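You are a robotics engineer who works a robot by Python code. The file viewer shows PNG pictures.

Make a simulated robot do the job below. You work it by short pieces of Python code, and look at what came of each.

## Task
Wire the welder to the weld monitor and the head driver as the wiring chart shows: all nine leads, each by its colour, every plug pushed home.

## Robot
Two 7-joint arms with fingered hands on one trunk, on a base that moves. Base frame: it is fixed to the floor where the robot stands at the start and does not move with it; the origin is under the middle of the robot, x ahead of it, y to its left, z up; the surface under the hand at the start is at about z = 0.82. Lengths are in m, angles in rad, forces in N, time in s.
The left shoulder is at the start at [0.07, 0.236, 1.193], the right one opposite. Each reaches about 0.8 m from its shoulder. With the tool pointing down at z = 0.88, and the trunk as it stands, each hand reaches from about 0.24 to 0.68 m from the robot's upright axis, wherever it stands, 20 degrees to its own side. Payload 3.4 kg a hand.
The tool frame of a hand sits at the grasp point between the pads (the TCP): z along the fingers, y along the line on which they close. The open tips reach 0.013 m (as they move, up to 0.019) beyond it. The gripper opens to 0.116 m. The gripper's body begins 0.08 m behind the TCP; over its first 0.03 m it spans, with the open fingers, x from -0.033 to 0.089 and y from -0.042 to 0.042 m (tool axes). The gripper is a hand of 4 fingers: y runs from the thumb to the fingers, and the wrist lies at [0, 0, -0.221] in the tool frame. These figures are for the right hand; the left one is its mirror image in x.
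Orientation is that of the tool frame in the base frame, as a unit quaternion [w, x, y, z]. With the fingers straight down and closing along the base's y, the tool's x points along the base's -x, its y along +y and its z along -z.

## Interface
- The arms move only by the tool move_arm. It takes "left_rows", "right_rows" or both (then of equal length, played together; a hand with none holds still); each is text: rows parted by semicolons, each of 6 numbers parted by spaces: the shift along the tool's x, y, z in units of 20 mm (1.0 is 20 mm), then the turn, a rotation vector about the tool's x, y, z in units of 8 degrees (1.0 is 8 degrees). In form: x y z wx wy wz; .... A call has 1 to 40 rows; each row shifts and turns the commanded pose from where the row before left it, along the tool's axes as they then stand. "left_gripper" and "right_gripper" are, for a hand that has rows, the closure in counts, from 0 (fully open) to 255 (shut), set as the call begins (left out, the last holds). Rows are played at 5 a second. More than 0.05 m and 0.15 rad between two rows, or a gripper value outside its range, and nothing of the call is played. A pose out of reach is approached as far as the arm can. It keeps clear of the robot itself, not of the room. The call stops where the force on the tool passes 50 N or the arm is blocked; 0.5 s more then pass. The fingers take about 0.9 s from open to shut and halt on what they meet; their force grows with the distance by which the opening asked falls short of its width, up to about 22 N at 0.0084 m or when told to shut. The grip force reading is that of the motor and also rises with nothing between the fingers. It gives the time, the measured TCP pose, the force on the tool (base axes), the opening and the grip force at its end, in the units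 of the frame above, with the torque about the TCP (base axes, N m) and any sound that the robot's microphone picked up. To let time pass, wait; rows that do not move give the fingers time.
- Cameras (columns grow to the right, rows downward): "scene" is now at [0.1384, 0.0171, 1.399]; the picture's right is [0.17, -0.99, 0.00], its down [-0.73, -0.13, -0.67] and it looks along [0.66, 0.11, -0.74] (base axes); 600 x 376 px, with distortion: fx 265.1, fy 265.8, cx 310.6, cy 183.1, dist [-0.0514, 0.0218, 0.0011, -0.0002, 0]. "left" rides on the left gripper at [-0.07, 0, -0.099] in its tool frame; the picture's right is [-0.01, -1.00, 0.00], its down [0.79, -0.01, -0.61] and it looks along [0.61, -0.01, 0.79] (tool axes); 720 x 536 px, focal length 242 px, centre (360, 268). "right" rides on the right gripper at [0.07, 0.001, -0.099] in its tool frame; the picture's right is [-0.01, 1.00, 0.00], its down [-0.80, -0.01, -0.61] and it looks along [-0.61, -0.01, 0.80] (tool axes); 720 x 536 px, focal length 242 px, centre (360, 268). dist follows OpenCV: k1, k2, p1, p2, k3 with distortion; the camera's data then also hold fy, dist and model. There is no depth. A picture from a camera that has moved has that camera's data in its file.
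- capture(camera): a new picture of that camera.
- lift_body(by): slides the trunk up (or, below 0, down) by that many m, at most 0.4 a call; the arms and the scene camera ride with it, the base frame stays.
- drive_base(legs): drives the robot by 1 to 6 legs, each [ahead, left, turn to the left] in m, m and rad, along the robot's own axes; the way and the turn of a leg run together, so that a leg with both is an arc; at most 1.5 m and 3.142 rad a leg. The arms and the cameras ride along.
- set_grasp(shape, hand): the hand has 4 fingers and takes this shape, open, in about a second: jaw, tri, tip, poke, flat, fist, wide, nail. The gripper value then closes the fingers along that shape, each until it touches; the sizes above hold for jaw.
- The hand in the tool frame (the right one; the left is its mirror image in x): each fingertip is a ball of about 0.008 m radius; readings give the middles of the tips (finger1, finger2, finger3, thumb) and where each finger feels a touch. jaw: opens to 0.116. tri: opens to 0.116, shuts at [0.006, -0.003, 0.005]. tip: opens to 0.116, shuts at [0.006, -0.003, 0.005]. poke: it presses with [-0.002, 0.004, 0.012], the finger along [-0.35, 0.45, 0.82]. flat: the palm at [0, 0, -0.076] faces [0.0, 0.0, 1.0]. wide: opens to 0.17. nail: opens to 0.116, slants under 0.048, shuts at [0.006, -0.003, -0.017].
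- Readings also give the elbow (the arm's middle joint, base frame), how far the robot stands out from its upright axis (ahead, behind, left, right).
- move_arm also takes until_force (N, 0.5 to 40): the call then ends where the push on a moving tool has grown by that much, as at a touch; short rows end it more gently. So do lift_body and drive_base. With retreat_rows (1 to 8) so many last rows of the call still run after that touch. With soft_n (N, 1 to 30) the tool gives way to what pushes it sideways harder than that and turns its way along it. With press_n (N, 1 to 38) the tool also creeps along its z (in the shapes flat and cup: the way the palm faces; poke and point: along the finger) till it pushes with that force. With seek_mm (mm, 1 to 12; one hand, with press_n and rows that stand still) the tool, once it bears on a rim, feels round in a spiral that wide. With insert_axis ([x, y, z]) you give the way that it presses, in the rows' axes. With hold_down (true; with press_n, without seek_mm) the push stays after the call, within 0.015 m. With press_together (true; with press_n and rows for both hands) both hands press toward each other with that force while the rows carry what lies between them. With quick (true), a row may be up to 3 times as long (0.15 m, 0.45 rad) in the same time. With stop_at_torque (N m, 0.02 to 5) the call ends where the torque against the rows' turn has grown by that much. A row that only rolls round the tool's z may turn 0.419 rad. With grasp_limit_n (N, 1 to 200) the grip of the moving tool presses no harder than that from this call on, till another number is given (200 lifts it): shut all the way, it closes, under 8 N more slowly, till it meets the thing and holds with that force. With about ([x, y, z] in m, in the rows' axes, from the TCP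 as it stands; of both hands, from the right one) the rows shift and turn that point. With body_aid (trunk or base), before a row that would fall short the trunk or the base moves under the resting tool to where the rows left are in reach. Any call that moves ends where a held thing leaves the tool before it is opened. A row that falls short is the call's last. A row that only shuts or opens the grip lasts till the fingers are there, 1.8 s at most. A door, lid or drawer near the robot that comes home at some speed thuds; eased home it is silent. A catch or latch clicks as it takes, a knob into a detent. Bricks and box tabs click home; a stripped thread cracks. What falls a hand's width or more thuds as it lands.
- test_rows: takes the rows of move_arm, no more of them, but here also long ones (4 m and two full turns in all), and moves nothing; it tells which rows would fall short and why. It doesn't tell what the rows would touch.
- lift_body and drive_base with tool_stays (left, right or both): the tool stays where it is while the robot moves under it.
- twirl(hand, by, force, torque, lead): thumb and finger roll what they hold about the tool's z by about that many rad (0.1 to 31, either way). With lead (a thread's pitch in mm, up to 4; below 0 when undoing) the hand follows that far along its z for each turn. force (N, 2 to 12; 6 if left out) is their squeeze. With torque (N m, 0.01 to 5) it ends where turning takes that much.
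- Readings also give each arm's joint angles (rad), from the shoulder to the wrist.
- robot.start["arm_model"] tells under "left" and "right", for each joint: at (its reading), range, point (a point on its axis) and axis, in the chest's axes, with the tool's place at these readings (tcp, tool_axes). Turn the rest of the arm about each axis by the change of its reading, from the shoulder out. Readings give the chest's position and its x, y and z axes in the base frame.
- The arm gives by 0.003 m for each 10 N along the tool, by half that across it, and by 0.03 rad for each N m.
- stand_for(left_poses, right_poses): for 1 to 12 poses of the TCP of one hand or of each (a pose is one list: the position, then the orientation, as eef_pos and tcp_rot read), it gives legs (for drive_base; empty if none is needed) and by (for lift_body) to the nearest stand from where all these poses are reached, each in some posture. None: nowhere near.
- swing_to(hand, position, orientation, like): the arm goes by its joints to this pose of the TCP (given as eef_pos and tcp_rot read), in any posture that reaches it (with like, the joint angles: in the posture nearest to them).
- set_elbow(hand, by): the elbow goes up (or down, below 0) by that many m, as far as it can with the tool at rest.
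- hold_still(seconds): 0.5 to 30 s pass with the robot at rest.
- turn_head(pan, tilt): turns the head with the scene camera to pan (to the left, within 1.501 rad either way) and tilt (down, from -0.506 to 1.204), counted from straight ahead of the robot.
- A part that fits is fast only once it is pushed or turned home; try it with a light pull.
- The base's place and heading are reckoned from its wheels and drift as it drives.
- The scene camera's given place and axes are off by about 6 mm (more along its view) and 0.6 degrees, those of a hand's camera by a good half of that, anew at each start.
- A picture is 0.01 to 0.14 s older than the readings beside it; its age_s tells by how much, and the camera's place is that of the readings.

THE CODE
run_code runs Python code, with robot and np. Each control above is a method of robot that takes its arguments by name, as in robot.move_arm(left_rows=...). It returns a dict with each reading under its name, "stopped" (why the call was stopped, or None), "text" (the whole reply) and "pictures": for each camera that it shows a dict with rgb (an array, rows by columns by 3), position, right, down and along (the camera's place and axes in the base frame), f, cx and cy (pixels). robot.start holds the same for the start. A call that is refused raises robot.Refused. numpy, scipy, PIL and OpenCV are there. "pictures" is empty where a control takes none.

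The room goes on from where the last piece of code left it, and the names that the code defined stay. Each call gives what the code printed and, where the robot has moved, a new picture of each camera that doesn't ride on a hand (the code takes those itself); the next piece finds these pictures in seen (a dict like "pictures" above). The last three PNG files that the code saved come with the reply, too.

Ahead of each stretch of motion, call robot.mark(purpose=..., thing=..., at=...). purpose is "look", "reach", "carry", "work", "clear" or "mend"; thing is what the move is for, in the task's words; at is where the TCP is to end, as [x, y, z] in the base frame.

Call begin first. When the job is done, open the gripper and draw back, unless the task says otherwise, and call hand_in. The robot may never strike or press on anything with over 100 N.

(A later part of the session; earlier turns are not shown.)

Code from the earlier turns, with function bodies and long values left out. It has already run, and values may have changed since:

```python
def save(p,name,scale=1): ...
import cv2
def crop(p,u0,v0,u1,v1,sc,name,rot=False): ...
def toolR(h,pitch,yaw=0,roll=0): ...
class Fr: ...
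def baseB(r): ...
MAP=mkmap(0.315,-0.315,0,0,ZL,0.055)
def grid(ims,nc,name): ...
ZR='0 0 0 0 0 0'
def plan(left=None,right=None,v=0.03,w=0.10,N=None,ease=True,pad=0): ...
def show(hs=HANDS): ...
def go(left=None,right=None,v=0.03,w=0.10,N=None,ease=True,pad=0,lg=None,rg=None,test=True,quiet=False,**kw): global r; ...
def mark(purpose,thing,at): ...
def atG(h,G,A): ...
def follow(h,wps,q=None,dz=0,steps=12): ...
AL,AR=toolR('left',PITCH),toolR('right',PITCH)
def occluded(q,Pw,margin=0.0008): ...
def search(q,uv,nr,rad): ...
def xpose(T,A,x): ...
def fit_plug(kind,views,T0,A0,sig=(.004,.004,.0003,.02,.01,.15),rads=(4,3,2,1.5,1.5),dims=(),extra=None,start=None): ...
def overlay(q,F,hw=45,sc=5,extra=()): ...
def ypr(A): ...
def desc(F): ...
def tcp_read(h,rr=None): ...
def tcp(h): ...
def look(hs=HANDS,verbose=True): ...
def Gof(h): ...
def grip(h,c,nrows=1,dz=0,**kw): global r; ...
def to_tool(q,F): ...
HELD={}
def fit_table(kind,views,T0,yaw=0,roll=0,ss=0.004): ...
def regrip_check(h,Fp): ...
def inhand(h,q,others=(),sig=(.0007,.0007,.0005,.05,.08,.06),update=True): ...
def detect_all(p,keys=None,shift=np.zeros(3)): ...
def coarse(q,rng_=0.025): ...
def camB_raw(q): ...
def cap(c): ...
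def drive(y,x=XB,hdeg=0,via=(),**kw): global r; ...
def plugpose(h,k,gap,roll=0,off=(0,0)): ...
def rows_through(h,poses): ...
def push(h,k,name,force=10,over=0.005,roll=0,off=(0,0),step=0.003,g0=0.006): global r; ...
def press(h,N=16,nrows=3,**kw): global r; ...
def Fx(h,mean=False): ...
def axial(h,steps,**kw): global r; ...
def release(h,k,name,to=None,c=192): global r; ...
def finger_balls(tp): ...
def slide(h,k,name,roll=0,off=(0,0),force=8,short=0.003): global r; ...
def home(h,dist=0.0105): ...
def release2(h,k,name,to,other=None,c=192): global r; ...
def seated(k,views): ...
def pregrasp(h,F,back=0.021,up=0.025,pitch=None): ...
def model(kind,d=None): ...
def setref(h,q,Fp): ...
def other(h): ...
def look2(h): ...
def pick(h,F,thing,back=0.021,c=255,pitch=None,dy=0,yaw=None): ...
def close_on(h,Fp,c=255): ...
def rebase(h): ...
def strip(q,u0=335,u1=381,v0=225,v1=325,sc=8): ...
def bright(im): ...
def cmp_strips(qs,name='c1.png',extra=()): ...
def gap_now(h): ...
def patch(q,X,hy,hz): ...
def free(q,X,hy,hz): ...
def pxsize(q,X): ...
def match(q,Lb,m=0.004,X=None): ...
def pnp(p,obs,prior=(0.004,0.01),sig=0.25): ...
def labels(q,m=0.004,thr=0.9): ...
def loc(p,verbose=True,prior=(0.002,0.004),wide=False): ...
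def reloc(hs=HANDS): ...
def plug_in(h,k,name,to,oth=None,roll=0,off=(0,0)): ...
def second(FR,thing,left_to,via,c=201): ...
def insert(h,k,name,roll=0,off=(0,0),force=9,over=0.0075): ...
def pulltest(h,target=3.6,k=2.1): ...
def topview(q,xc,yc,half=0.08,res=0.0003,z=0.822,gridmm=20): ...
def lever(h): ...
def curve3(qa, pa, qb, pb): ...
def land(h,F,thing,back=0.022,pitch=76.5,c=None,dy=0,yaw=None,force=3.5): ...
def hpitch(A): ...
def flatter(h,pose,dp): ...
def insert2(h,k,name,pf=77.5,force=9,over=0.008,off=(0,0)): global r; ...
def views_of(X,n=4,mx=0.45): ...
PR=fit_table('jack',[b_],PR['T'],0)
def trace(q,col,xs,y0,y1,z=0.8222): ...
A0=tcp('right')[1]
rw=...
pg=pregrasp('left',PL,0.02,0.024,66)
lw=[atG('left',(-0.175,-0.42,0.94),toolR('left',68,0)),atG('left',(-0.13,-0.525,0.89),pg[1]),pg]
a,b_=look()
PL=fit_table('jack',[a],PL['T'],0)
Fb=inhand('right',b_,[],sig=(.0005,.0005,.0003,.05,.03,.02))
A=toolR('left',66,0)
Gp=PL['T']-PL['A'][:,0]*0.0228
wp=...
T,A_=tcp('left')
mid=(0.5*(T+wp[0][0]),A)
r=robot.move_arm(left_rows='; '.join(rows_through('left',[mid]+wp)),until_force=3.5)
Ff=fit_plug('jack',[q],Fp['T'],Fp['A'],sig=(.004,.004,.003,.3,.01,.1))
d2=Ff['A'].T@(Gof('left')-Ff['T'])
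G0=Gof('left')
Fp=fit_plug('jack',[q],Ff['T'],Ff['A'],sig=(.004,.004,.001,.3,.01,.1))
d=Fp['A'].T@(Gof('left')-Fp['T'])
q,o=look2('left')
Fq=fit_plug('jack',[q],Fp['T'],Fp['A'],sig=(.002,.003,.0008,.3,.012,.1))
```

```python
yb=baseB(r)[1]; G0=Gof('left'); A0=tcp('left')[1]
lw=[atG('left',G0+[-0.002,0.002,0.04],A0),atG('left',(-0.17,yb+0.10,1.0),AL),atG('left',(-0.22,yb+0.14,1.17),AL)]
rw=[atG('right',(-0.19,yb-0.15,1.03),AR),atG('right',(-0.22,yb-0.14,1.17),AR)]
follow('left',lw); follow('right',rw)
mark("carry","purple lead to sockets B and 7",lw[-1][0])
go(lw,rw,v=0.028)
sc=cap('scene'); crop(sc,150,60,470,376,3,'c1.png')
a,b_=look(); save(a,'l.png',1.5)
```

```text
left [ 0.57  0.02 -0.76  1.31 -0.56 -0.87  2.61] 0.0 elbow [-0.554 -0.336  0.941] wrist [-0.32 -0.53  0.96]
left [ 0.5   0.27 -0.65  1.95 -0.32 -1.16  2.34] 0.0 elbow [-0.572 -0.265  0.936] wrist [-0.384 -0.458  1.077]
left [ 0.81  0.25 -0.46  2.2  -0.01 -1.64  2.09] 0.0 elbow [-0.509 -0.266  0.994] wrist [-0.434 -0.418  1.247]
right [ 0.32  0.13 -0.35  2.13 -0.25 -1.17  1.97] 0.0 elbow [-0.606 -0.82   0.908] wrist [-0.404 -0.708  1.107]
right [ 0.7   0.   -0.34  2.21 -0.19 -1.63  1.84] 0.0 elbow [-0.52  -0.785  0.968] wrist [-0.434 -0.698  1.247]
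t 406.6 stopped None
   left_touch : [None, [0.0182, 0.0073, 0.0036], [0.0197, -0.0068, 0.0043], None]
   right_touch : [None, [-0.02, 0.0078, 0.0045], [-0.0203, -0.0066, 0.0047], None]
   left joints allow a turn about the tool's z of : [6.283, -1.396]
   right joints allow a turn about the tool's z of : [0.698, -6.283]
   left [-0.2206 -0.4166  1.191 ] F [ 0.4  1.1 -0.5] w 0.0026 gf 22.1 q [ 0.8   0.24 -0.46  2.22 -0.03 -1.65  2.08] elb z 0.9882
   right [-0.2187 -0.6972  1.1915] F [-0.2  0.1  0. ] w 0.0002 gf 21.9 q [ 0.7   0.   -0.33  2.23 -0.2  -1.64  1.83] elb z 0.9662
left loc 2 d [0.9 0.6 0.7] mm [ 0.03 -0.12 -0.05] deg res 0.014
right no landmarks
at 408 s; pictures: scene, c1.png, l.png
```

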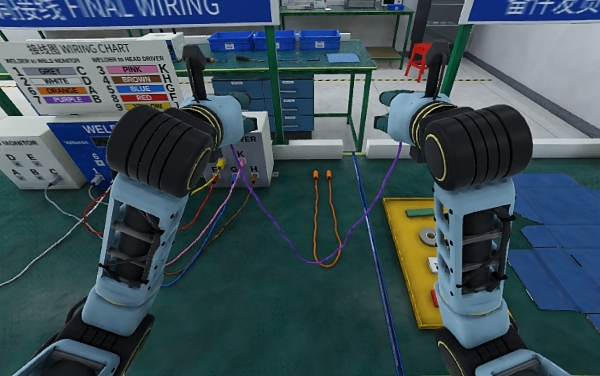

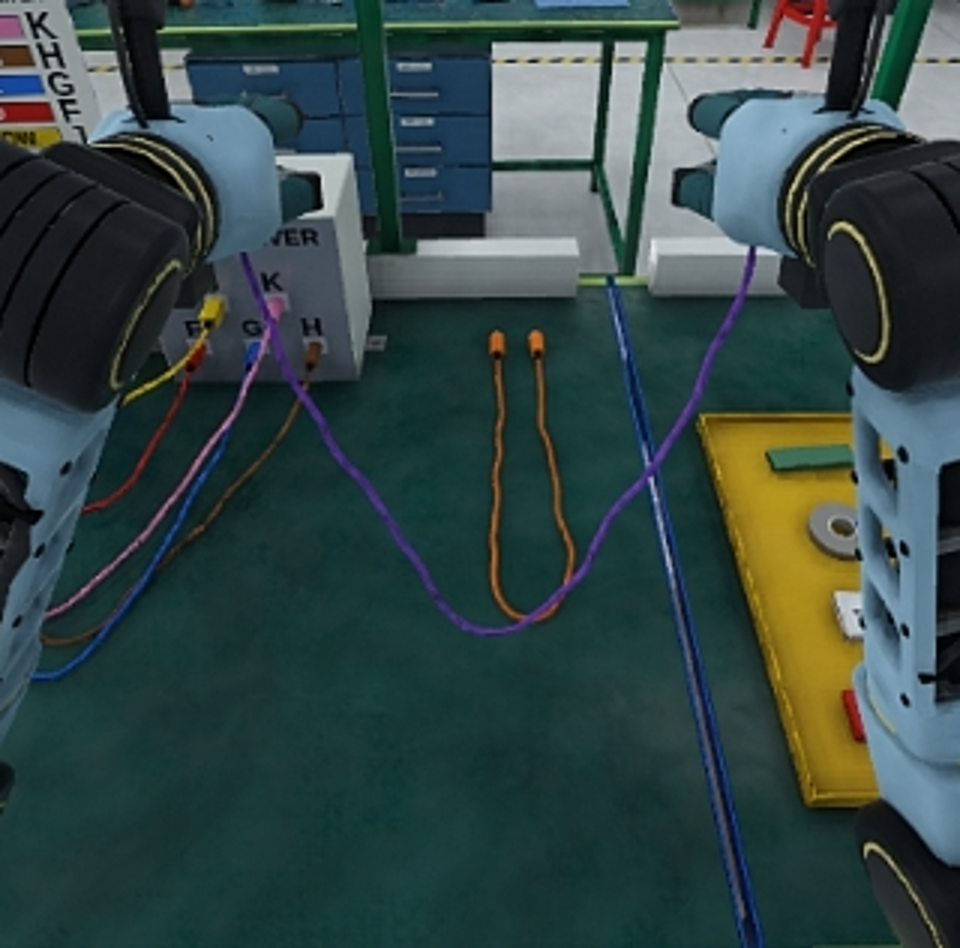

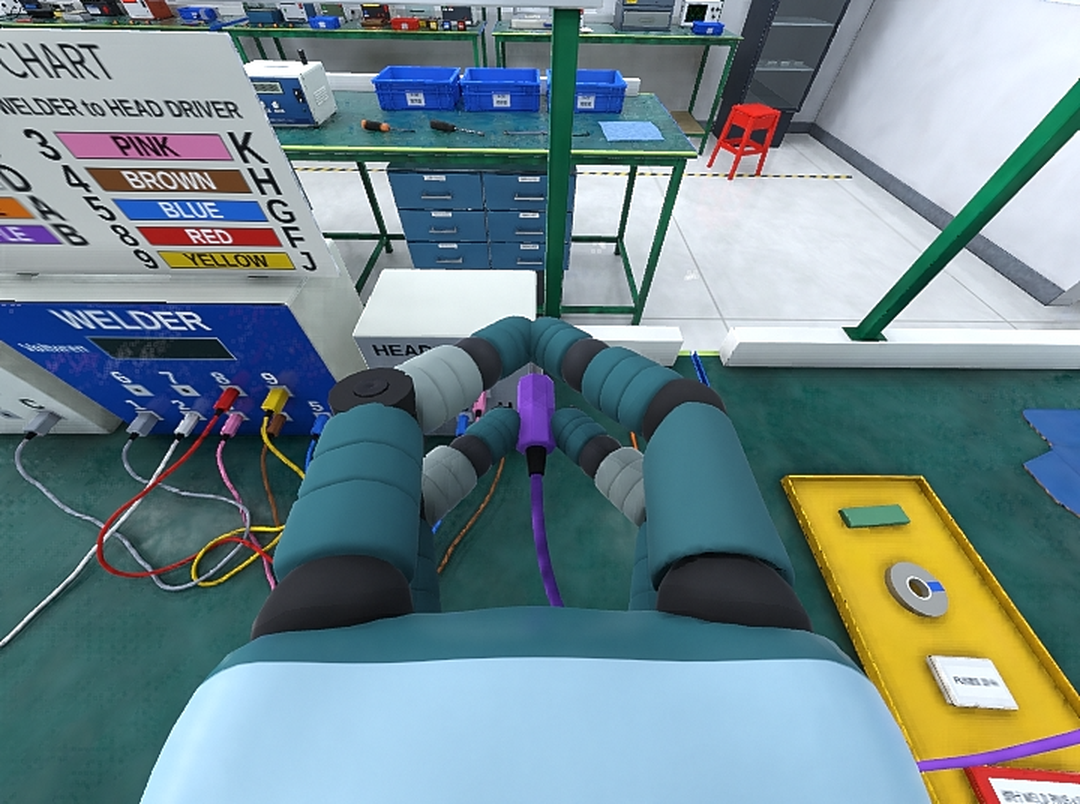

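```python
mark("carry","purple lead to sockets B and 7",plugpose('right','7',0.012)[0])
drive(0.17)
try: reloc()
except AssertionError: print('no landmarks')
show()
a,b_=look()
Fl=inhand('left',a,[],sig=(.0005,.0005,.0003,.05,.03,.02),update=False); Fr=inhand('right',b_,[],sig=(.0005,.0005,.0003,.05,.03,.02),update=False)
grid([overlay(a,Fl,48,5),overlay(b_,Fr,48,5)],2,'c1.png')
cmp_strips([HELD['left']['q0'],a,HELD['right']['q0'],b_],'c2.png')
```

```text
drive None [-0.7837  0.1617  0.1157] {'left_touch': [None, [0.0189, 0.0072, 0.0038], [0.0188, -0.0073, 0.0045], None], 'right_touch': [None, [-0.0195, 0.0081, 0.0056], [-0.0201, -0.0069, 0.0044], None]}
left no landmarks
right no landmarks
no landmarks
t 416.8 stopped None
   left_touch : [None, [0.0189, 0.0072, 0.0038], [0.0188, -0.0073, 0.0045], None]
   right_touch : [None, [-0.0195, 0.0081, 0.0056], [-0.0201, -0.0069, 0.0044], None]
   left [-0.2167  0.2968  1.1893] F [-0.1  0.4 -1.2] w 0.0026 gf 21.8 q [ 0.8   0.24 -0.46  2.22 -0.03 -1.65  2.08] elb z 0.9904
   right [-0.219   0.0163  1.1877] F [-1.2 -0.6  0.1] w 0.0002 gf 22.0 q [ 0.7   0.   -0.34  2.23 -0.2  -1.64  1.83] elb z 0.967
left no landmarks
right loc 2 d [ 0.3 -0.3 -0.7] mm [-0.12 -0.09 -0.11] deg res 0.02
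left tip [-167.5336  299.0551 1171.5179] shift in hand [ 0.06 -0.01  0.28] [ 1.4 -0.6 -0.4] ypr [ 0.71 -5.64 -9.58] mad 0.13 n 58
right tip [-170.2297   16.121  1175.6505] shift in hand [-0.03 -0.25 -0.16] [-0.6  0.2  0.3] ypr [-0.47 -9.62 -9.6 ] mad 0.19 n 78
at 417 s; pictures: scene, c1.png, c2.png
```

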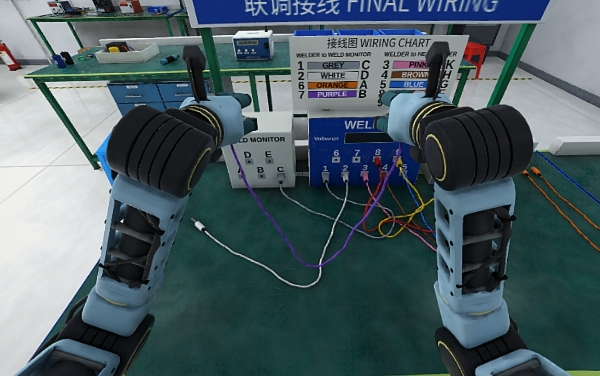

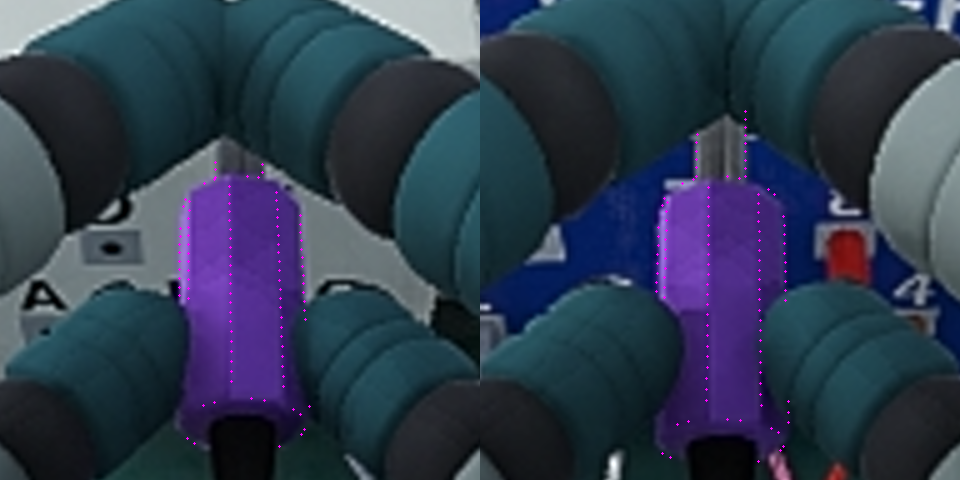

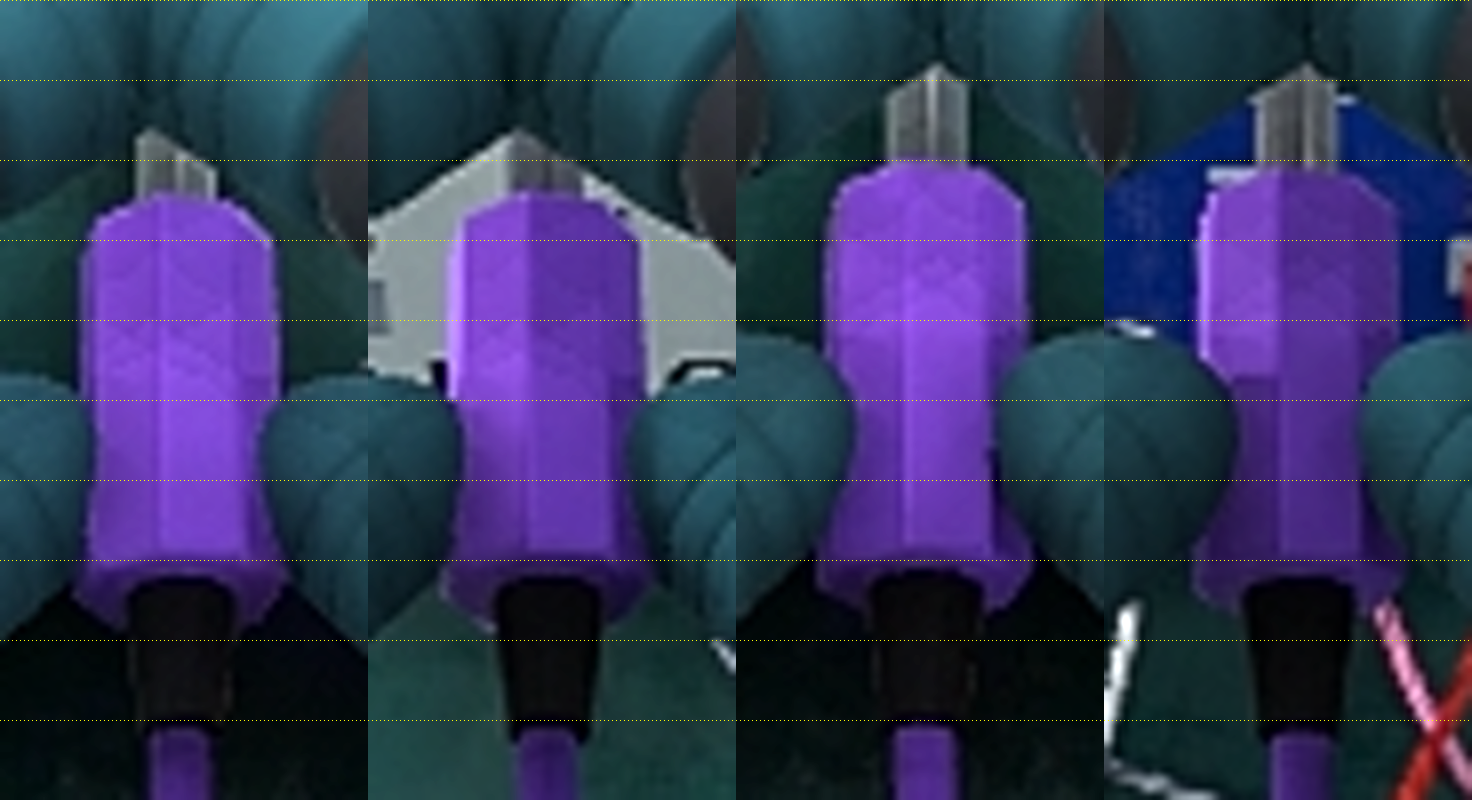

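```python
pp=plugpose('right','7',0.045)
lw=[atG('left',(-0.205,0.29,1.04),AL),atG('left',(-0.17,0.265,0.945),toolR('left',72,0))]
rw=[atG('right',(-0.185,0.025,1.03),toolR('right',71,0)),pp]
follow('left',lw); follow('right',rw)
go(lw,rw,v=0.025)
reloc()
pp=plugpose('right','7',0.012)
go(right=[pp],v=0.015)
a,b_=look()
F=inhand('right',b_,[a],sig=(.0005,.0005,.0004,.05,.03,.02))
save(b_,'r.png',2); IM=[overlay(b_,F,48,5),overlay(a,F,30,8)]; grid(IM,2,'c1.png')
print(hpitch(tcp('right')[1]), F['A'].T@(Gof('right')-F['T'])*1000)
```

```text
left [ 0.44  0.35 -0.55  2.18 -0.22 -1.29  2.24] 0.0 elbow [-0.582  0.472  0.935] wrist [-0.419  0.29   1.117]
left [ 0.4   0.28 -0.63  1.9  -0.35 -1.07  2.37] 0.0 elbow [-0.592  0.454  0.923] wrist [-0.379  0.265  1.033]
right [ 0.39  0.08 -0.39  2.08 -0.25 -1.27  1.96] 0.0 elbow [-0.588 -0.089  0.917] wrist [-0.393  0.025  1.122]
right [ 0.52  0.04 -0.37  1.53 -0.23 -0.95  2.03] 0.0 elbow [-0.558 -0.078  0.935] wrist [-0.292  0.029  1.038]
t 420.5 stopped None
   left_touch : [None, [0.0183, 0.0073, 0.0041], [0.0185, -0.0069, 0.004], None]
   right_touch : [None, [-0.0206, 0.0081, 0.0052], [-0.02, -0.006, 0.0049], None]
   left joints allow a turn about the tool's z of : [6.283, -1.047]
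   right joints allow a turn about the tool's z of : [0.698, -6.283]
   left [-0.1696  0.2657  0.9645] F [-0.4  0.3 -0.5] w 0.0026 gf 22.2 q [ 0.39  0.29 -0.64  1.92 -0.35 -1.09  2.37] elb z 0.9221
   right [-0.0899  0.0292  0.9468] F [-0.4  0.  -0.7] w 0.0002 gf 21.9 q [ 0.5   0.04 -0.36  1.57 -0.23 -0.96  2.01] elb z 0.9339
left loc 21 d [0.5 0.8 1.2] mm [ 0.03  0.02 -0.58] deg res 0.032
right loc 13 d [-1.8 -0.8 -0.1] mm [-0.01 -0.06 -0.57] deg res 0.04
B shift [-2.1514 -1.9534] -0.57 base [-0.7843  0.1676 -0.4586]
t 421.9 stopped None
   left_touch : [None, [0.0191, 0.007, 0.0036], [0.0193, -0.0079, 0.0042], None]
   right_touch : [None, [-0.02, 0.0066, 0.0052], [-0.02, -0.006, 0.0053], None]
   right joints allow a turn about the tool's z of : [0.873, -6.283]
   right [-0.0576  0.0288  0.9458] F [-0.4  0.1 -0.2] w 0.0002 gf 22.5 q [ 0.61  0.01 -0.34  1.38 -0.2  -0.87  2.  ] elb z 0.9504
left loc 19 d [-0.1  0.3  1.2] mm [0.02 0.   0.02] deg res 0.034
right loc 10 d [-0.2  0.6 -0.1] mm [-0.05  0.03  0.01] deg res 0.035
right tip [-11.8697  30.6492 923.2026] shift in hand [ 0.1   0.02 -1.34] [-1.7  0.4  0.9] ypr [  0.52   0.19 -10.18] mad 0.31 n 129
65.68099630174287 [-20.6186  -1.338    3.7285]
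at 422 s; pictures: scene, r.png, c1.png
```

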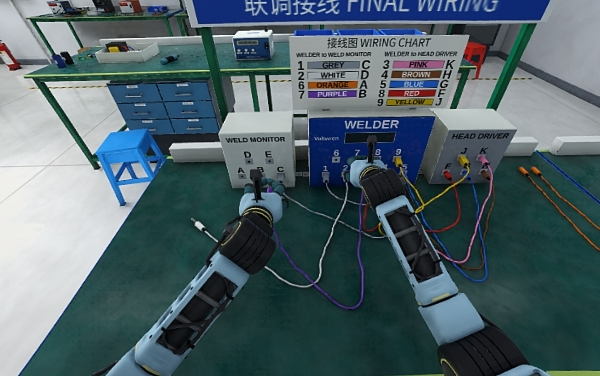

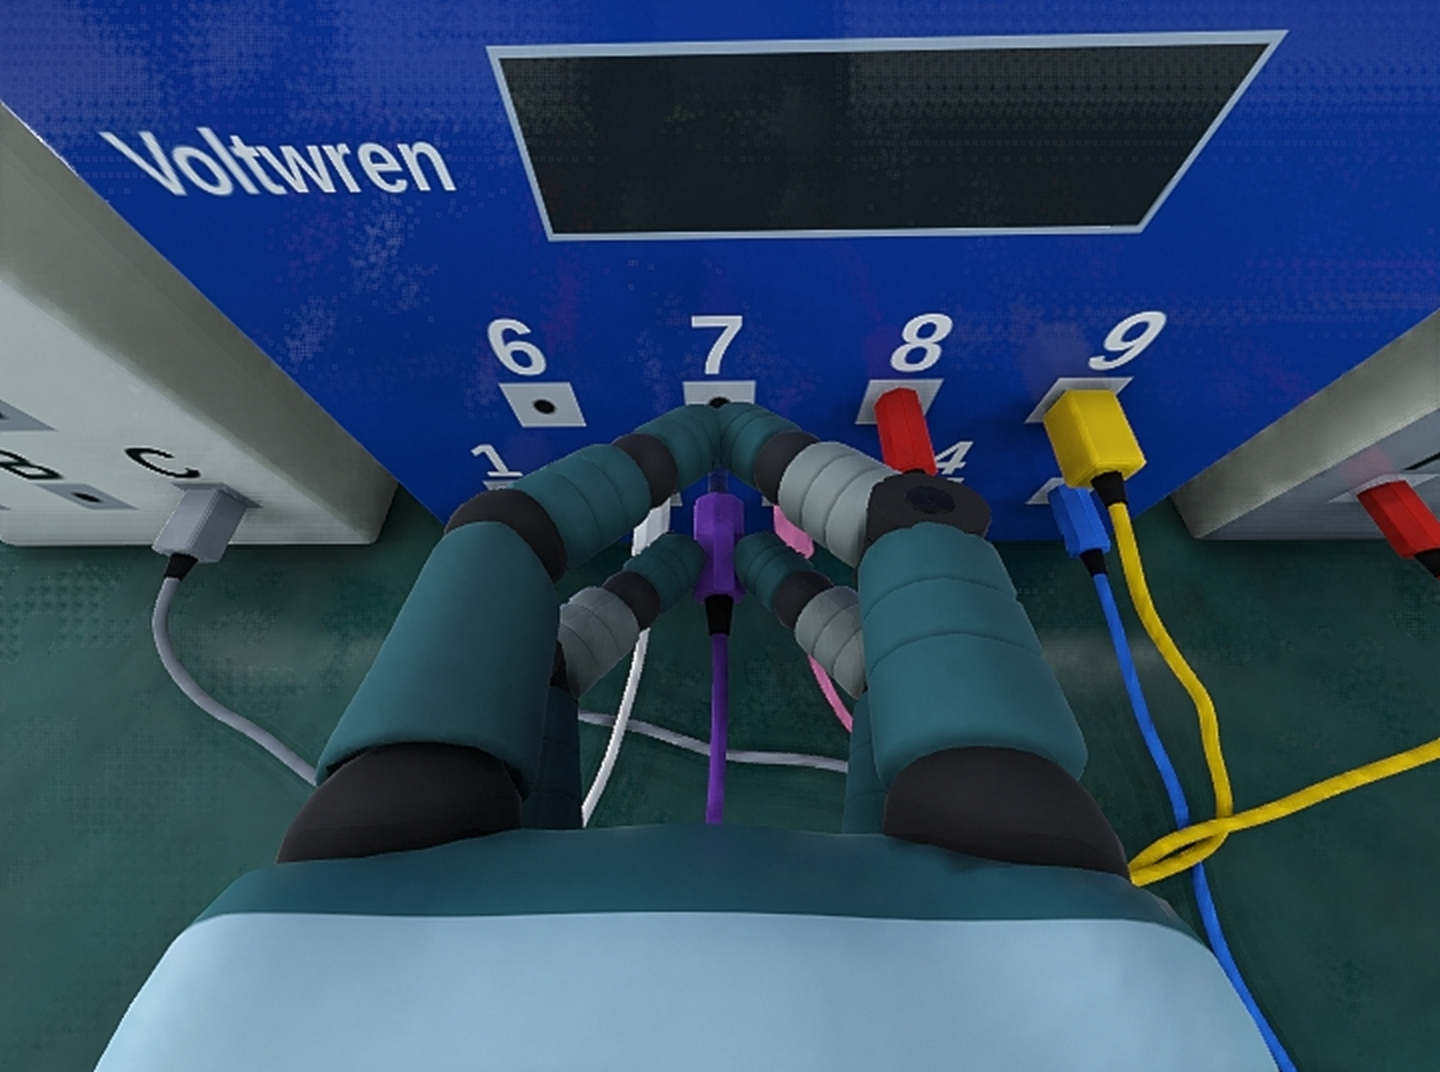

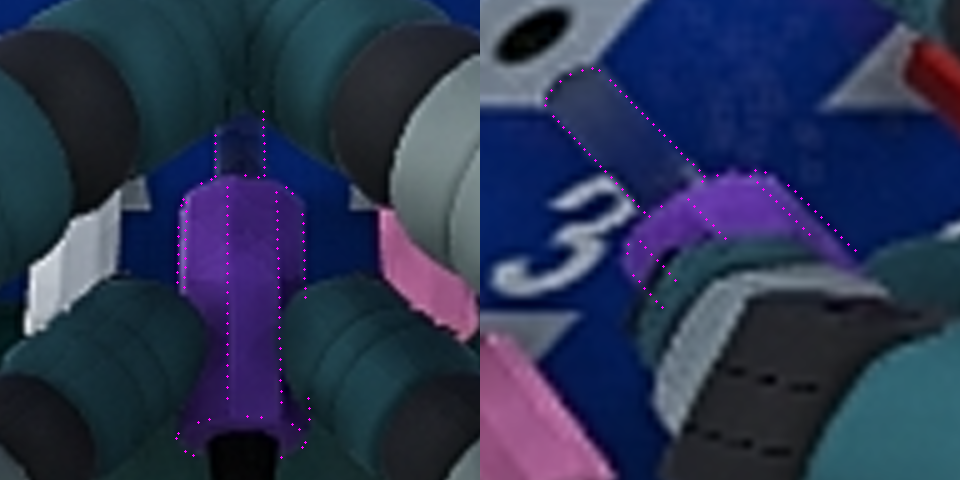

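```python
rebase('right')
for i in range(2):
    F=inhand('right',b_,[a],sig=(.001,.001,.0015,.05,.04,.03)); rebase('right')
    print(F['A'].T@(Gof('right')-F['T'])*1000)
IM=[overlay(b_,F,40,8),overlay(a,F,26,12)[:624,:624]]
IM=[np.clip(cv2.resize(i,(640,640))*1.5,0,255).astype('uint8') for i in IM]; grid(IM,2,'c1.png')
print(r['right_fingertips'])
```

```text
right tip [-11.577   30.8666 923.6276] shift in hand [ 0.3   0.05 -0.35] [-0.6 -1.7  0.2] ypr [  0.98  -1.4  -10.83] mad 0.17 n 124
[-20.8016  -1.3846   4.66  ]
right tip [-11.572   30.9053 923.677 ] shift in hand [ 0.01  0.01 -0.  ] [-0.1 -0.1  0. ] ypr [  1.05  -1.52 -10.89] mad 0.15 n 123
[-20.7996  -1.3783   4.7074]
[[0.0188, 0.0057, 0.0059], [-0.0185, 0.0122, 0.0048], [-0.019, -0.0104, 0.0044], [0.0189, -0.0042, 0.0054]]
at 422 s; pictures: c1.png
```

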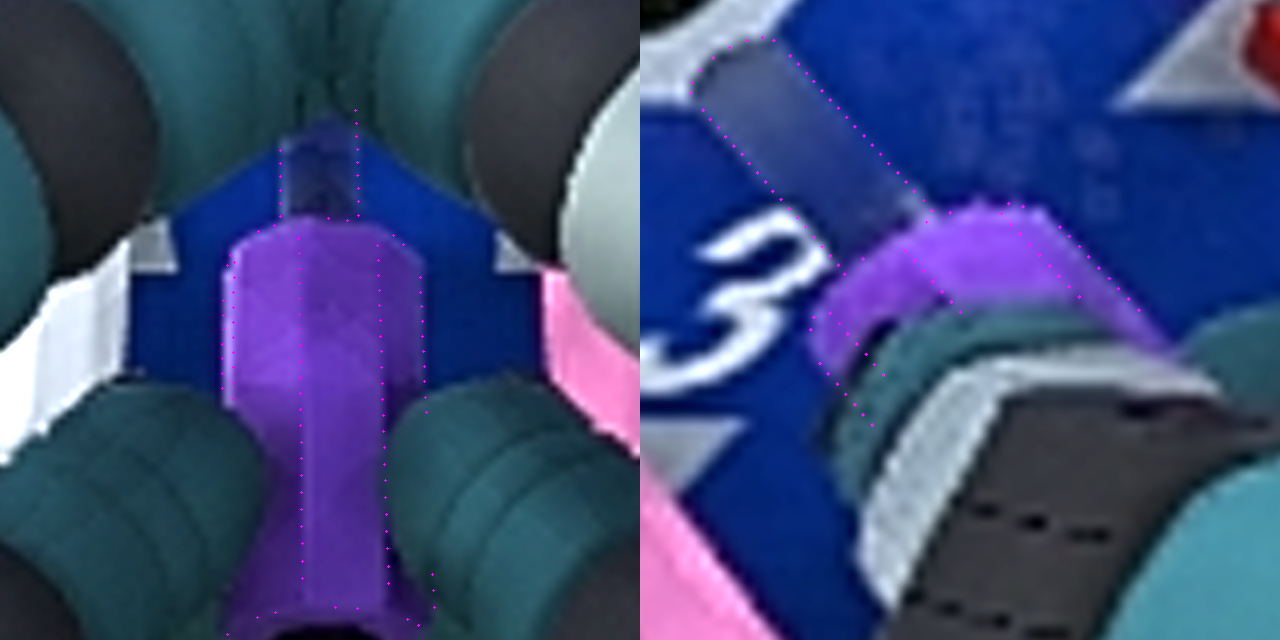

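```python
lag=slide('right','7','purple lead, plug in 7',force=8,short=0.012)
a,b_=look()
F=inhand('right',b_,[a],sig=(.002,.001,.0015,.05,.04,.03)); print(desc(F)); print(F['A'].T@(Gof('right')-F['T'])*1000)
IM=[overlay(b_,F,40,8),overlay(a,F,26,12)[:624,:624]]
IM=[np.clip(cv2.resize(i,(640,640))*1.5,0,255).astype('uint8') for i in IM]; grid(IM,2,'c1.png')
```

```text
t 424.0 stopped None
   left_touch : [None, [0.0187, 0.0066, 0.0038], [0.0188, -0.0067, 0.0041], None]
   right_touch : [None, [-0.0204, 0.0074, 0.0049], [-0.0202, -0.0056, 0.0048], None]
   right joints allow a turn about the tool's z of : [1.047, -6.283]
   right [-0.0305  0.0302  0.9476] F [-2.7 -0.1 -0.7] w 0.0002 gf 21.9 q [ 0.73 -0.03 -0.32  1.19 -0.2  -0.85  2.  ] elb z 0.9735
   short of the aim by 0.9 mm
left loc 17 d [-0.2  0.3  1.1] mm [ 0.02 -0.    0.03] deg res 0.036
right loc 6 d [ 0.7 -0.4 -0.8] mm [ 0.02  0.06 -0.03] deg res 0.032
right tip [ 14.8735  30.0061 923.698 ] shift in hand [-0.23 -0.07  0.08] [ 0.8 -0.1 -0.3] ypr [ -0.29   0.2  -10.55] mad 0.15 n 100
T [-0.013   0.0301  0.9238] ypr [ -0.29   0.2  -10.55] mad 0.15 n 100 sd [0.22 0.08 0.15 1.52 0.8  0.47]
[-20.5572  -1.3551   4.6668]
at 424 s; pictures: scene, c1.png
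```

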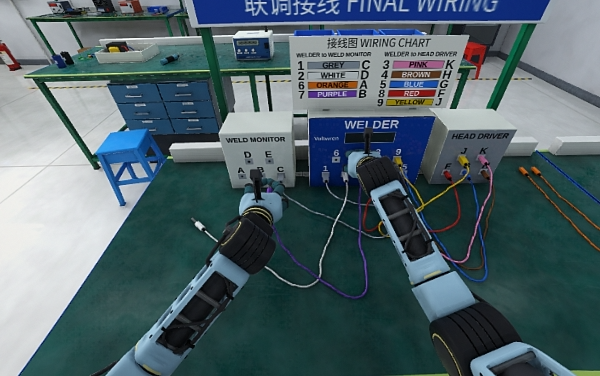

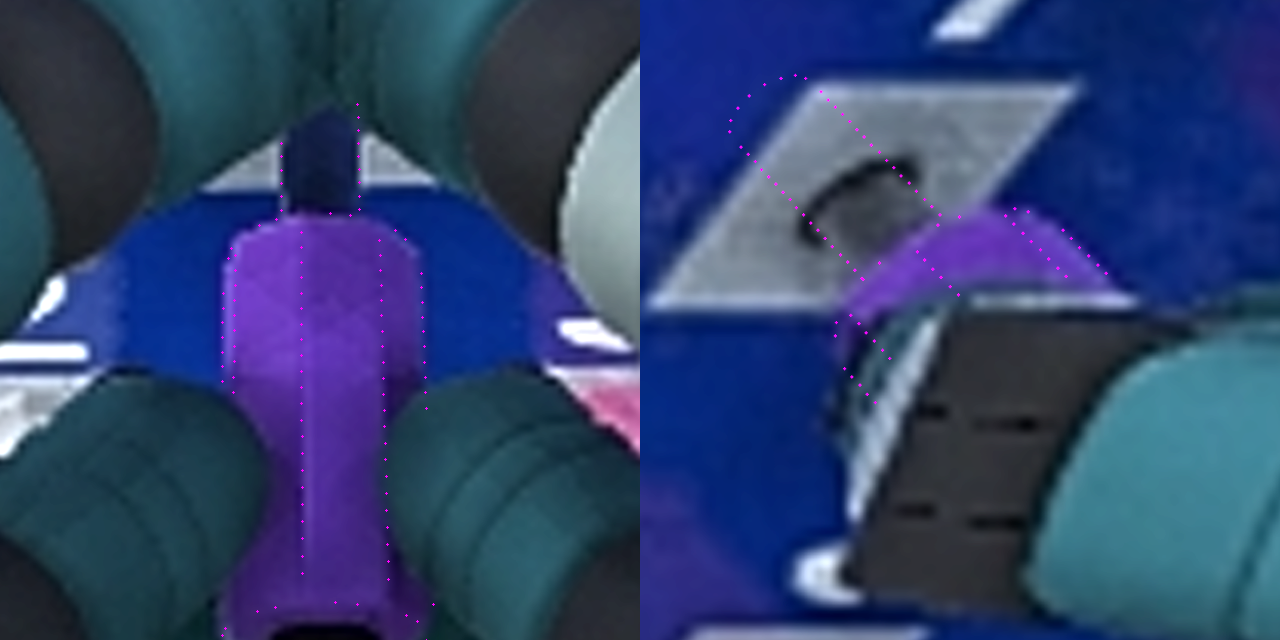

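```python
mark("mend","purple lead, plug in 7: pinch had crept to the top of the plug",atG('right',F['T']+[-0.0225,0,0],toolR('right',78,0))[0])
Gt=np.array([F['T'][0]-0.0225,MAP['7'][1]-0.0005,MAP['7'][2]-0.0002])
a_=plan(right=[atG('right',Gt,toolR('right',78,0))],N=4); a_['right_rows']=ZR+'; '+a_['right_rows']
r=robot.move_arm(**a_,right_gripper=208); show(['right'])
a,b_=look()
Fp=fit_plug('jack',[b_,a],F['T'],F['A'],sig=(.002,.0006,.0008,.3,.05,.03)); d=Fp['A'].T@(Gof('right')-Fp['T']); print(desc(Fp),d*1000)
IM=[overlay(b_,Fp,40,6),overlay(a,Fp,24,10)]
if abs(d[0]+0.0225)<0.003 and abs(d[1])<0.0025 and abs(d[2])<0.002:
    dz=-d[2]; grip('right',255,3,dz=float(np.clip(dz,-.002,.002)))
    a,b_=look()
    Fq=fit_plug('jack',[b_,a],Fp['T'],Fp['A'],sig=(.002,.0006,.0008,.3,.05,.03)); print(desc(Fq),Fq['A'].T@(Gof('right')-Fq['T'])*1000)
    HELD['right']=dict(kind='jack',ref=to_tool(b_,Fq),cur=to_tool(b_,Fq),q0=b_,F0=Fq)
    mark("work","purple lead, plug in 7",plugpose('right','7',-0.028)[0])
    gap=-Fq['T'][0]; d1=gap-0.001; n1=int(np.ceil(d1/0.004))
    axial('right',[d1/n1]*n1+[0.003]*3+[0],until_force=24); lever('right')
    a,b_=look(); Fs=seated('7',[b_,a]); IM+=[overlay(b_,Fs,40,6),overlay(a,Fs,24,10)]
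grid(IM,2,'c1.png')
```

```text
t 426.4 stopped None
   left_touch : [None, [0.0195, 0.0061, 0.0038], [0.0187, -0.0074, 0.0042], None]
   right joints allow a turn about the tool's z of : [0.698, -6.283]
   right [-0.035   0.0296  0.9433] F [-0.2 -0.5 -0.4] w 0.0218 gf 0.1 q [ 0.58 -0.02 -0.32  1.25 -0.46 -0.53  2.19] elb z 0.9487
left loc 17 d [-0.2  0.3  1.2] mm [ 0.03 -0.01  0.03] deg res 0.038
right loc 7 d [ 0.4 -0.4 -1.5] mm [-0.08  0.01 -0.05] deg res 0.047
T [-0.0129  0.0304  0.9234] ypr [ -0.85  -0.66 -12.24] mad 0.22 n 172 sd [0.22 0.07 0.14 1.08 0.36 0.23] [-22.0907  -1.3648  -0.3686]
t 428.5 stopped None
   left_mean force : [-0.29, 0.2, -0.18]
   left_touch : [None, [0.0195, 0.0073, 0.0043], [0.0188, -0.006, 0.0046], None]
   right_mean force : [-1.19, -0.11, -0.05]
   right_touch : [None, [-0.0185, 0.0058, 0.0044], [-0.0174, -0.0078, 0.004], None]
   right joints allow a turn about the tool's z of : [0.698, -6.283]
   right [-0.0345  0.031   0.9429] F [ 0.7 -0.2 -0.6] w 0.0032 gf 21.4 q [ 0.58 -0.02 -0.32  1.25 -0.46 -0.53  2.19] elb z 0.9465
   tips [[0.0184, 0.0059, 0.0035], [-0.0204, 0.0123, 0.0041], [-0.0189, -0.0121, 0.0049], [0.0194, -0.004, 0.0033]]
left loc 18 d [-0.1  0.4  1.2] mm [ 0.03 -0.01  0.02] deg res 0.04
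right loc 7 d [-0.2 -1.9  0.3] mm [ 0.    0.03 -0.01] deg res 0.034
T [-0.0131  0.0305  0.9236] ypr [-1.47 -0.55 -8.63] mad 0.32 n 142 sd [0.23 0.08 0.12 1.4  0.42 0.31] [-21.099   -1.5241  -0.3973]
t 430.4 stopped None
   left_touch : [None, [0.0195, 0.0074, 0.0036], [0.0191, -0.0072, 0.004], None]
   right_touch : [None, [-0.0186, 0.0068, 0.0035], [-0.0175, -0.0074, 0.0043], None]
   right joints allow a turn about the tool's z of : [0.873, -6.283]
   heard : snap
   right [-0.0199  0.0284  0.9419] F [-14.7  -1.6  -0.3] w 0.0038 gf 22.5 q [ 0.66 -0.04 -0.3   1.12 -0.47 -0.49  2.2 ] elb z 0.9627
   F [-14.7  -1.6  -0.3] lever z mm -20.4
left loc 17 d [-0.8 -0.3  0.4] mm [ 0.   -0.03 -0.06] deg res 0.05
right loc 3 d [-0.3 -0.3 -2.1] mm [0.08 0.06 0.05] deg res 0.016
seated 7 gap -0.3 mm T [0.0003 0.0303 0.9235] ypr [-0.7   0.23 -9.59] mad 0.17 n 104 sd [0.29 0.12 0.16 1.26 0.61 0.49]
at 430 s; pictures: scene, c1.png
```

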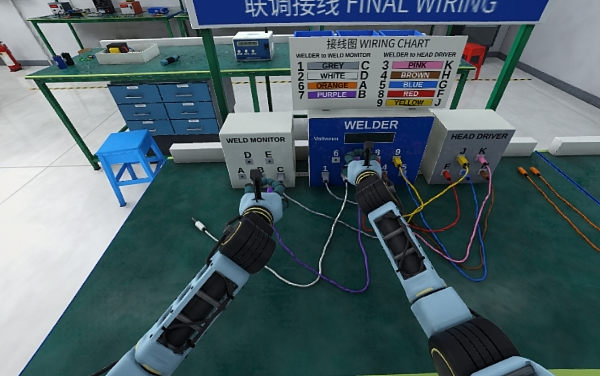

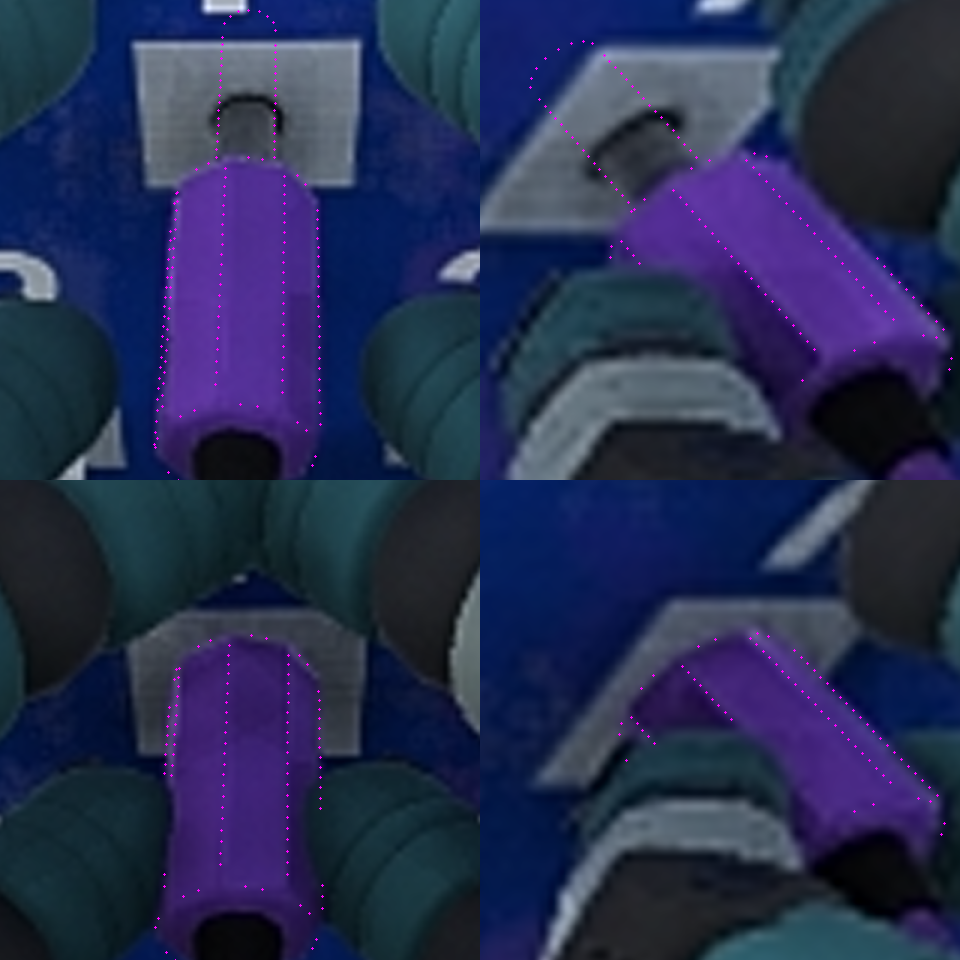

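```python
fx=pulltest('right',target=3.4)
assert fx>1.0
pp=plugpose('left','B',0.012); print(hpitch(pp[1]))
lw=[atG('left',(-0.11,0.308,0.89),pp[1]),pp]
release2('right','7','purple lead, plug in 7',[atG('right',(-0.085,0.032,0.95),AR),atG('right',(-0.18,0.09,0.95),AR)],lw,c=200)
a,b_=look(); F7=seated('7',[b_])
for i in range(2):
    Fl=inhand('left',a,[b_],sig=(.0007,.0007,.001,.05,.03,.02)); rebase('left'); print(Fl['A'].T@(Gof('left')-Fl['T'])*1000)
IM=[overlay(b_,F7,30,8),overlay(a,Fl,48,5),overlay(b_,Fl,30,8)]
save(a,'l.png',2); grid(IM,3,'c1.png')
```

```text
t 431.5 stopped None
   left_touch : [None, [0.0189, 0.007, 0.0043], [0.019, -0.0071, 0.0038], None]
   right_touch : [None, [-0.0189, 0.0065, 0.0047], [-0.0181, -0.0071, 0.0043], None]
   right joints allow a turn about the tool's z of : [0.873, -6.283]
   right [-0.0216  0.0302  0.9439] F [ 1.7 -1.7  0.2] w 0.0034 gf 22.1 q [ 0.63 -0.04 -0.3   1.16 -0.47 -0.5   2.19] elb z 0.9537
   pull 1.7 N
70.25585559088701
t 434.7 stopped None
   left_touch : [None, [0.0186, 0.0068, 0.0038], [0.0189, -0.0069, 0.0034], None]
   left joints allow a turn about the tool's z of : [6.283, -1.222]
   right joints allow a turn about the tool's z of : [0.175, -6.283]
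   left [-0.0603  0.3153  0.8905] F [-0.4 -0.3  0. ] w 0.0026 gf 21.8 q [ 0.58  0.25 -0.59  1.34 -0.27 -0.67  2.39] elb z 0.9477
   right [-0.1812  0.091   0.9692] F [ 0.   0.3 -0.4] w 0.025 gf 0.1 q [ 0.2  -0.04 -0.5   1.91 -0.58 -0.94  2.14] elb z 0.8972
left loc 9 d [ 0.6  0.1 -0.1] mm [ 0.05  0.01 -0.07] deg res 0.057
right loc 21 d [ 0.  -0.2 -1.8] mm [ 0.01  0.05 -0.08] deg res 0.047
seated 7 gap 0.1 mm T [-0.0001  0.0301  0.9236] ypr [ -0.24  -0.32 -10.42] mad 0.18 n 91 sd [0.86 0.21 0.35 2.23 0.94 0.56]
left tip [-12.7228 315.8806 870.5918] shift in hand [-0.86 -0.37  1.57] [ 0.9  0.1 -0.7] ypr [-0.55 -0.42 -9.89] mad 0.22 n 160
[-20.6834  -0.9502   0.2653]
left tip [-12.9789 315.6729 870.7246] shift in hand [-0.25 -0.1   0.19] [ 0.3  0.2 -0.3] ypr [-0.85 -0.26 -9.6 ] mad 0.21 n 158
[-20.4266  -0.9485   0.0034]
at 435 s; pictures: scene, l.png, c1.png
```

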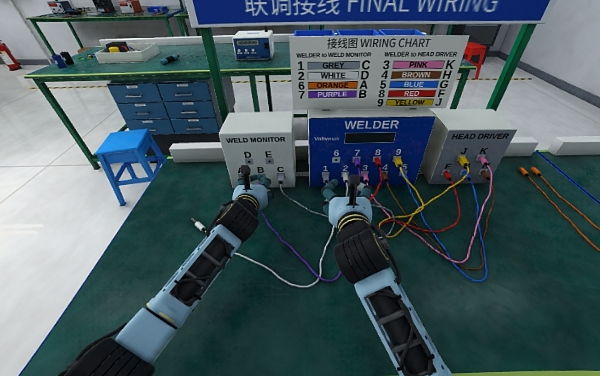

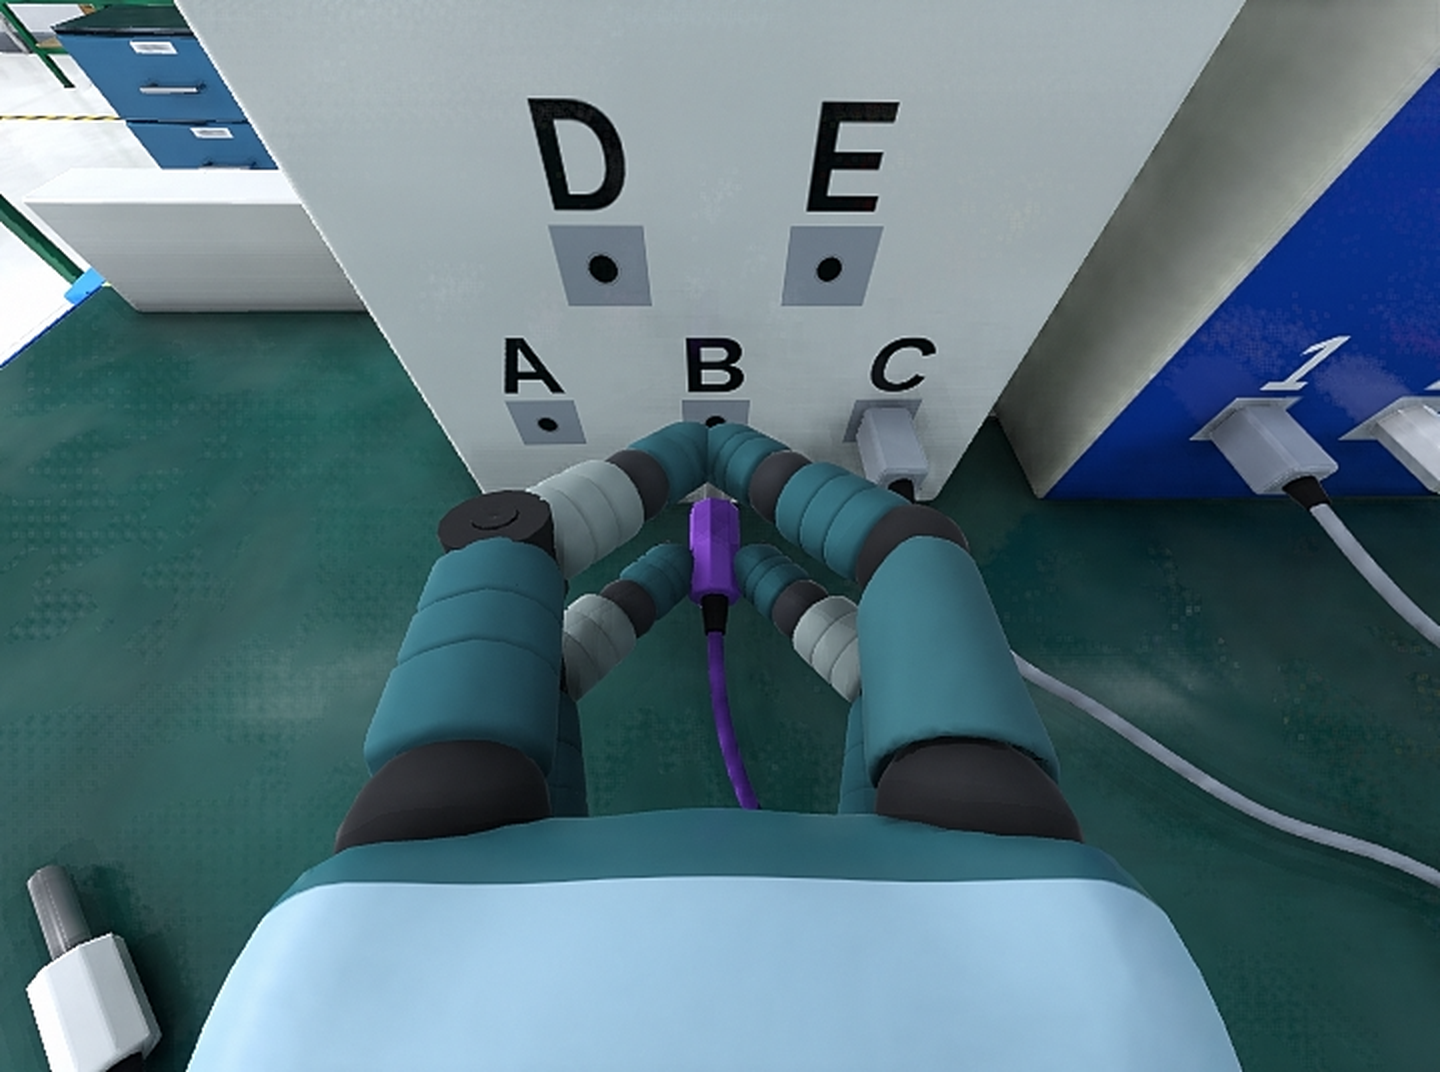

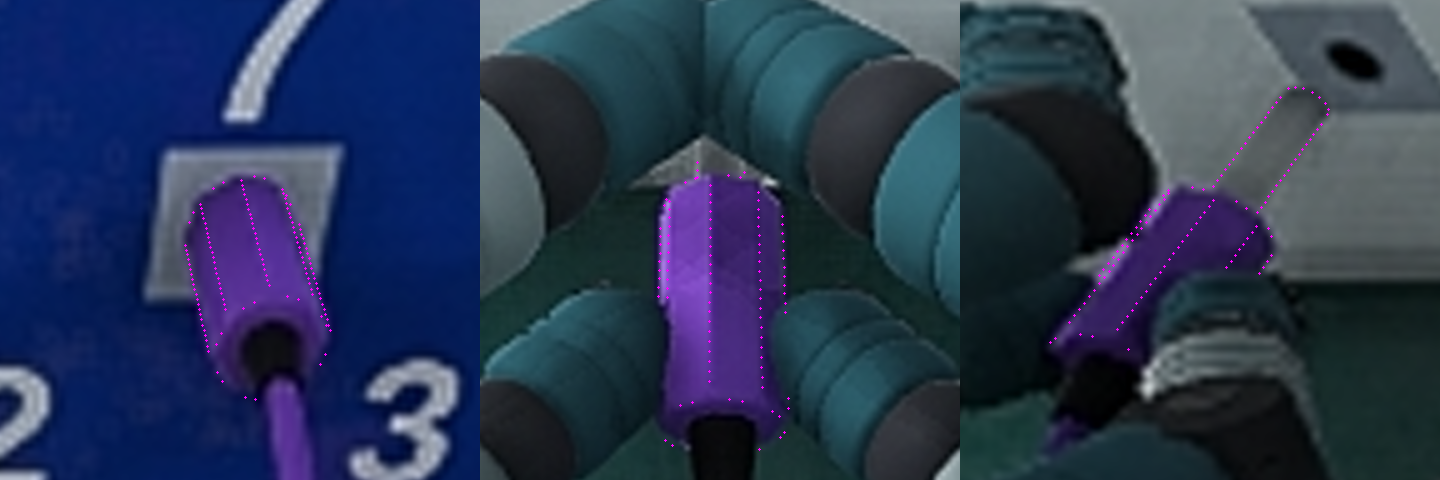

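```python
ok=insert2('left','B','purple lead, plug in B',pf=80); print(ok)
a,b_=look(); Fs=seated('B',[a,b_]); print(hpitch(tcp('left')[1]))
IM=[overlay(a,Fs,30,8),overlay(b_,Fs,24,10)]; grid(IM,2,'c1.png')
if ok and Fs['T'][0]>-0.001:
    fx=pulltest('left',target=3.5)
```

```text
t 436.6 stopped None
   left_touch : [None, [0.0187, 0.0066, 0.0034], [0.02, -0.0078, 0.0039], None]
   left joints allow a turn about the tool's z of : [6.283, -1.222]
   left [-0.0381  0.3138  0.8887] F [-5.5  0.4 -0.2] w 0.0026 gf 21.9 q [ 0.63  0.18 -0.56  1.17 -0.37 -0.57  2.44] elb z 0.9542
   depth 10.1 mm
t 438.6 stopped None
   left_touch : [None, [0.0189, 0.0077, 0.0041], [0.0195, -0.0063, 0.0026], None]
   left joints allow a turn about the tool's z of : [6.283, -1.396]
   heard : snap
   left [-0.0201  0.3135  0.8882] F [-18.3   2.6   3.2] w 0.003 gf 21.7 q [ 0.63  0.03 -0.36  0.98 -0.74 -0.34  2.57] elb z 0.9566
   F [-18.3   2.6   3.2] lever z mm -20.6
True
left loc 4 d [0.6 0.8 0.2] mm [0.05 0.03 0.02] deg res 0.072
right loc 18 d [ 0.5 -1.  -0.5] mm [-0.   -0.03  0.02] deg res 0.034
seated B gap -0.0 mm T [0.     0.315  0.8685] ypr [ 0.35 -0.61 -8.97] mad 0.20 n 68 sd [0.38 0.11 0.31 1.53 0.89 0.54]
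79.26953343702331
t 439.8 stopped None
   left_touch : [None, [0.0191, 0.0074, 0.0039], [0.0199, -0.0065, 0.0031], None]
   left joints allow a turn about the tool's z of : [6.283, -1.222]
   left [-0.0229  0.313   0.8888] F [1.6 0.6 2. ] w 0.0029 gf 21.6 q [ 0.6   0.04 -0.36  1.03 -0.74 -0.35  2.56] elb z 0.9474
   pull 1.6 N
at 440 s; pictures: scene, c1.png
```

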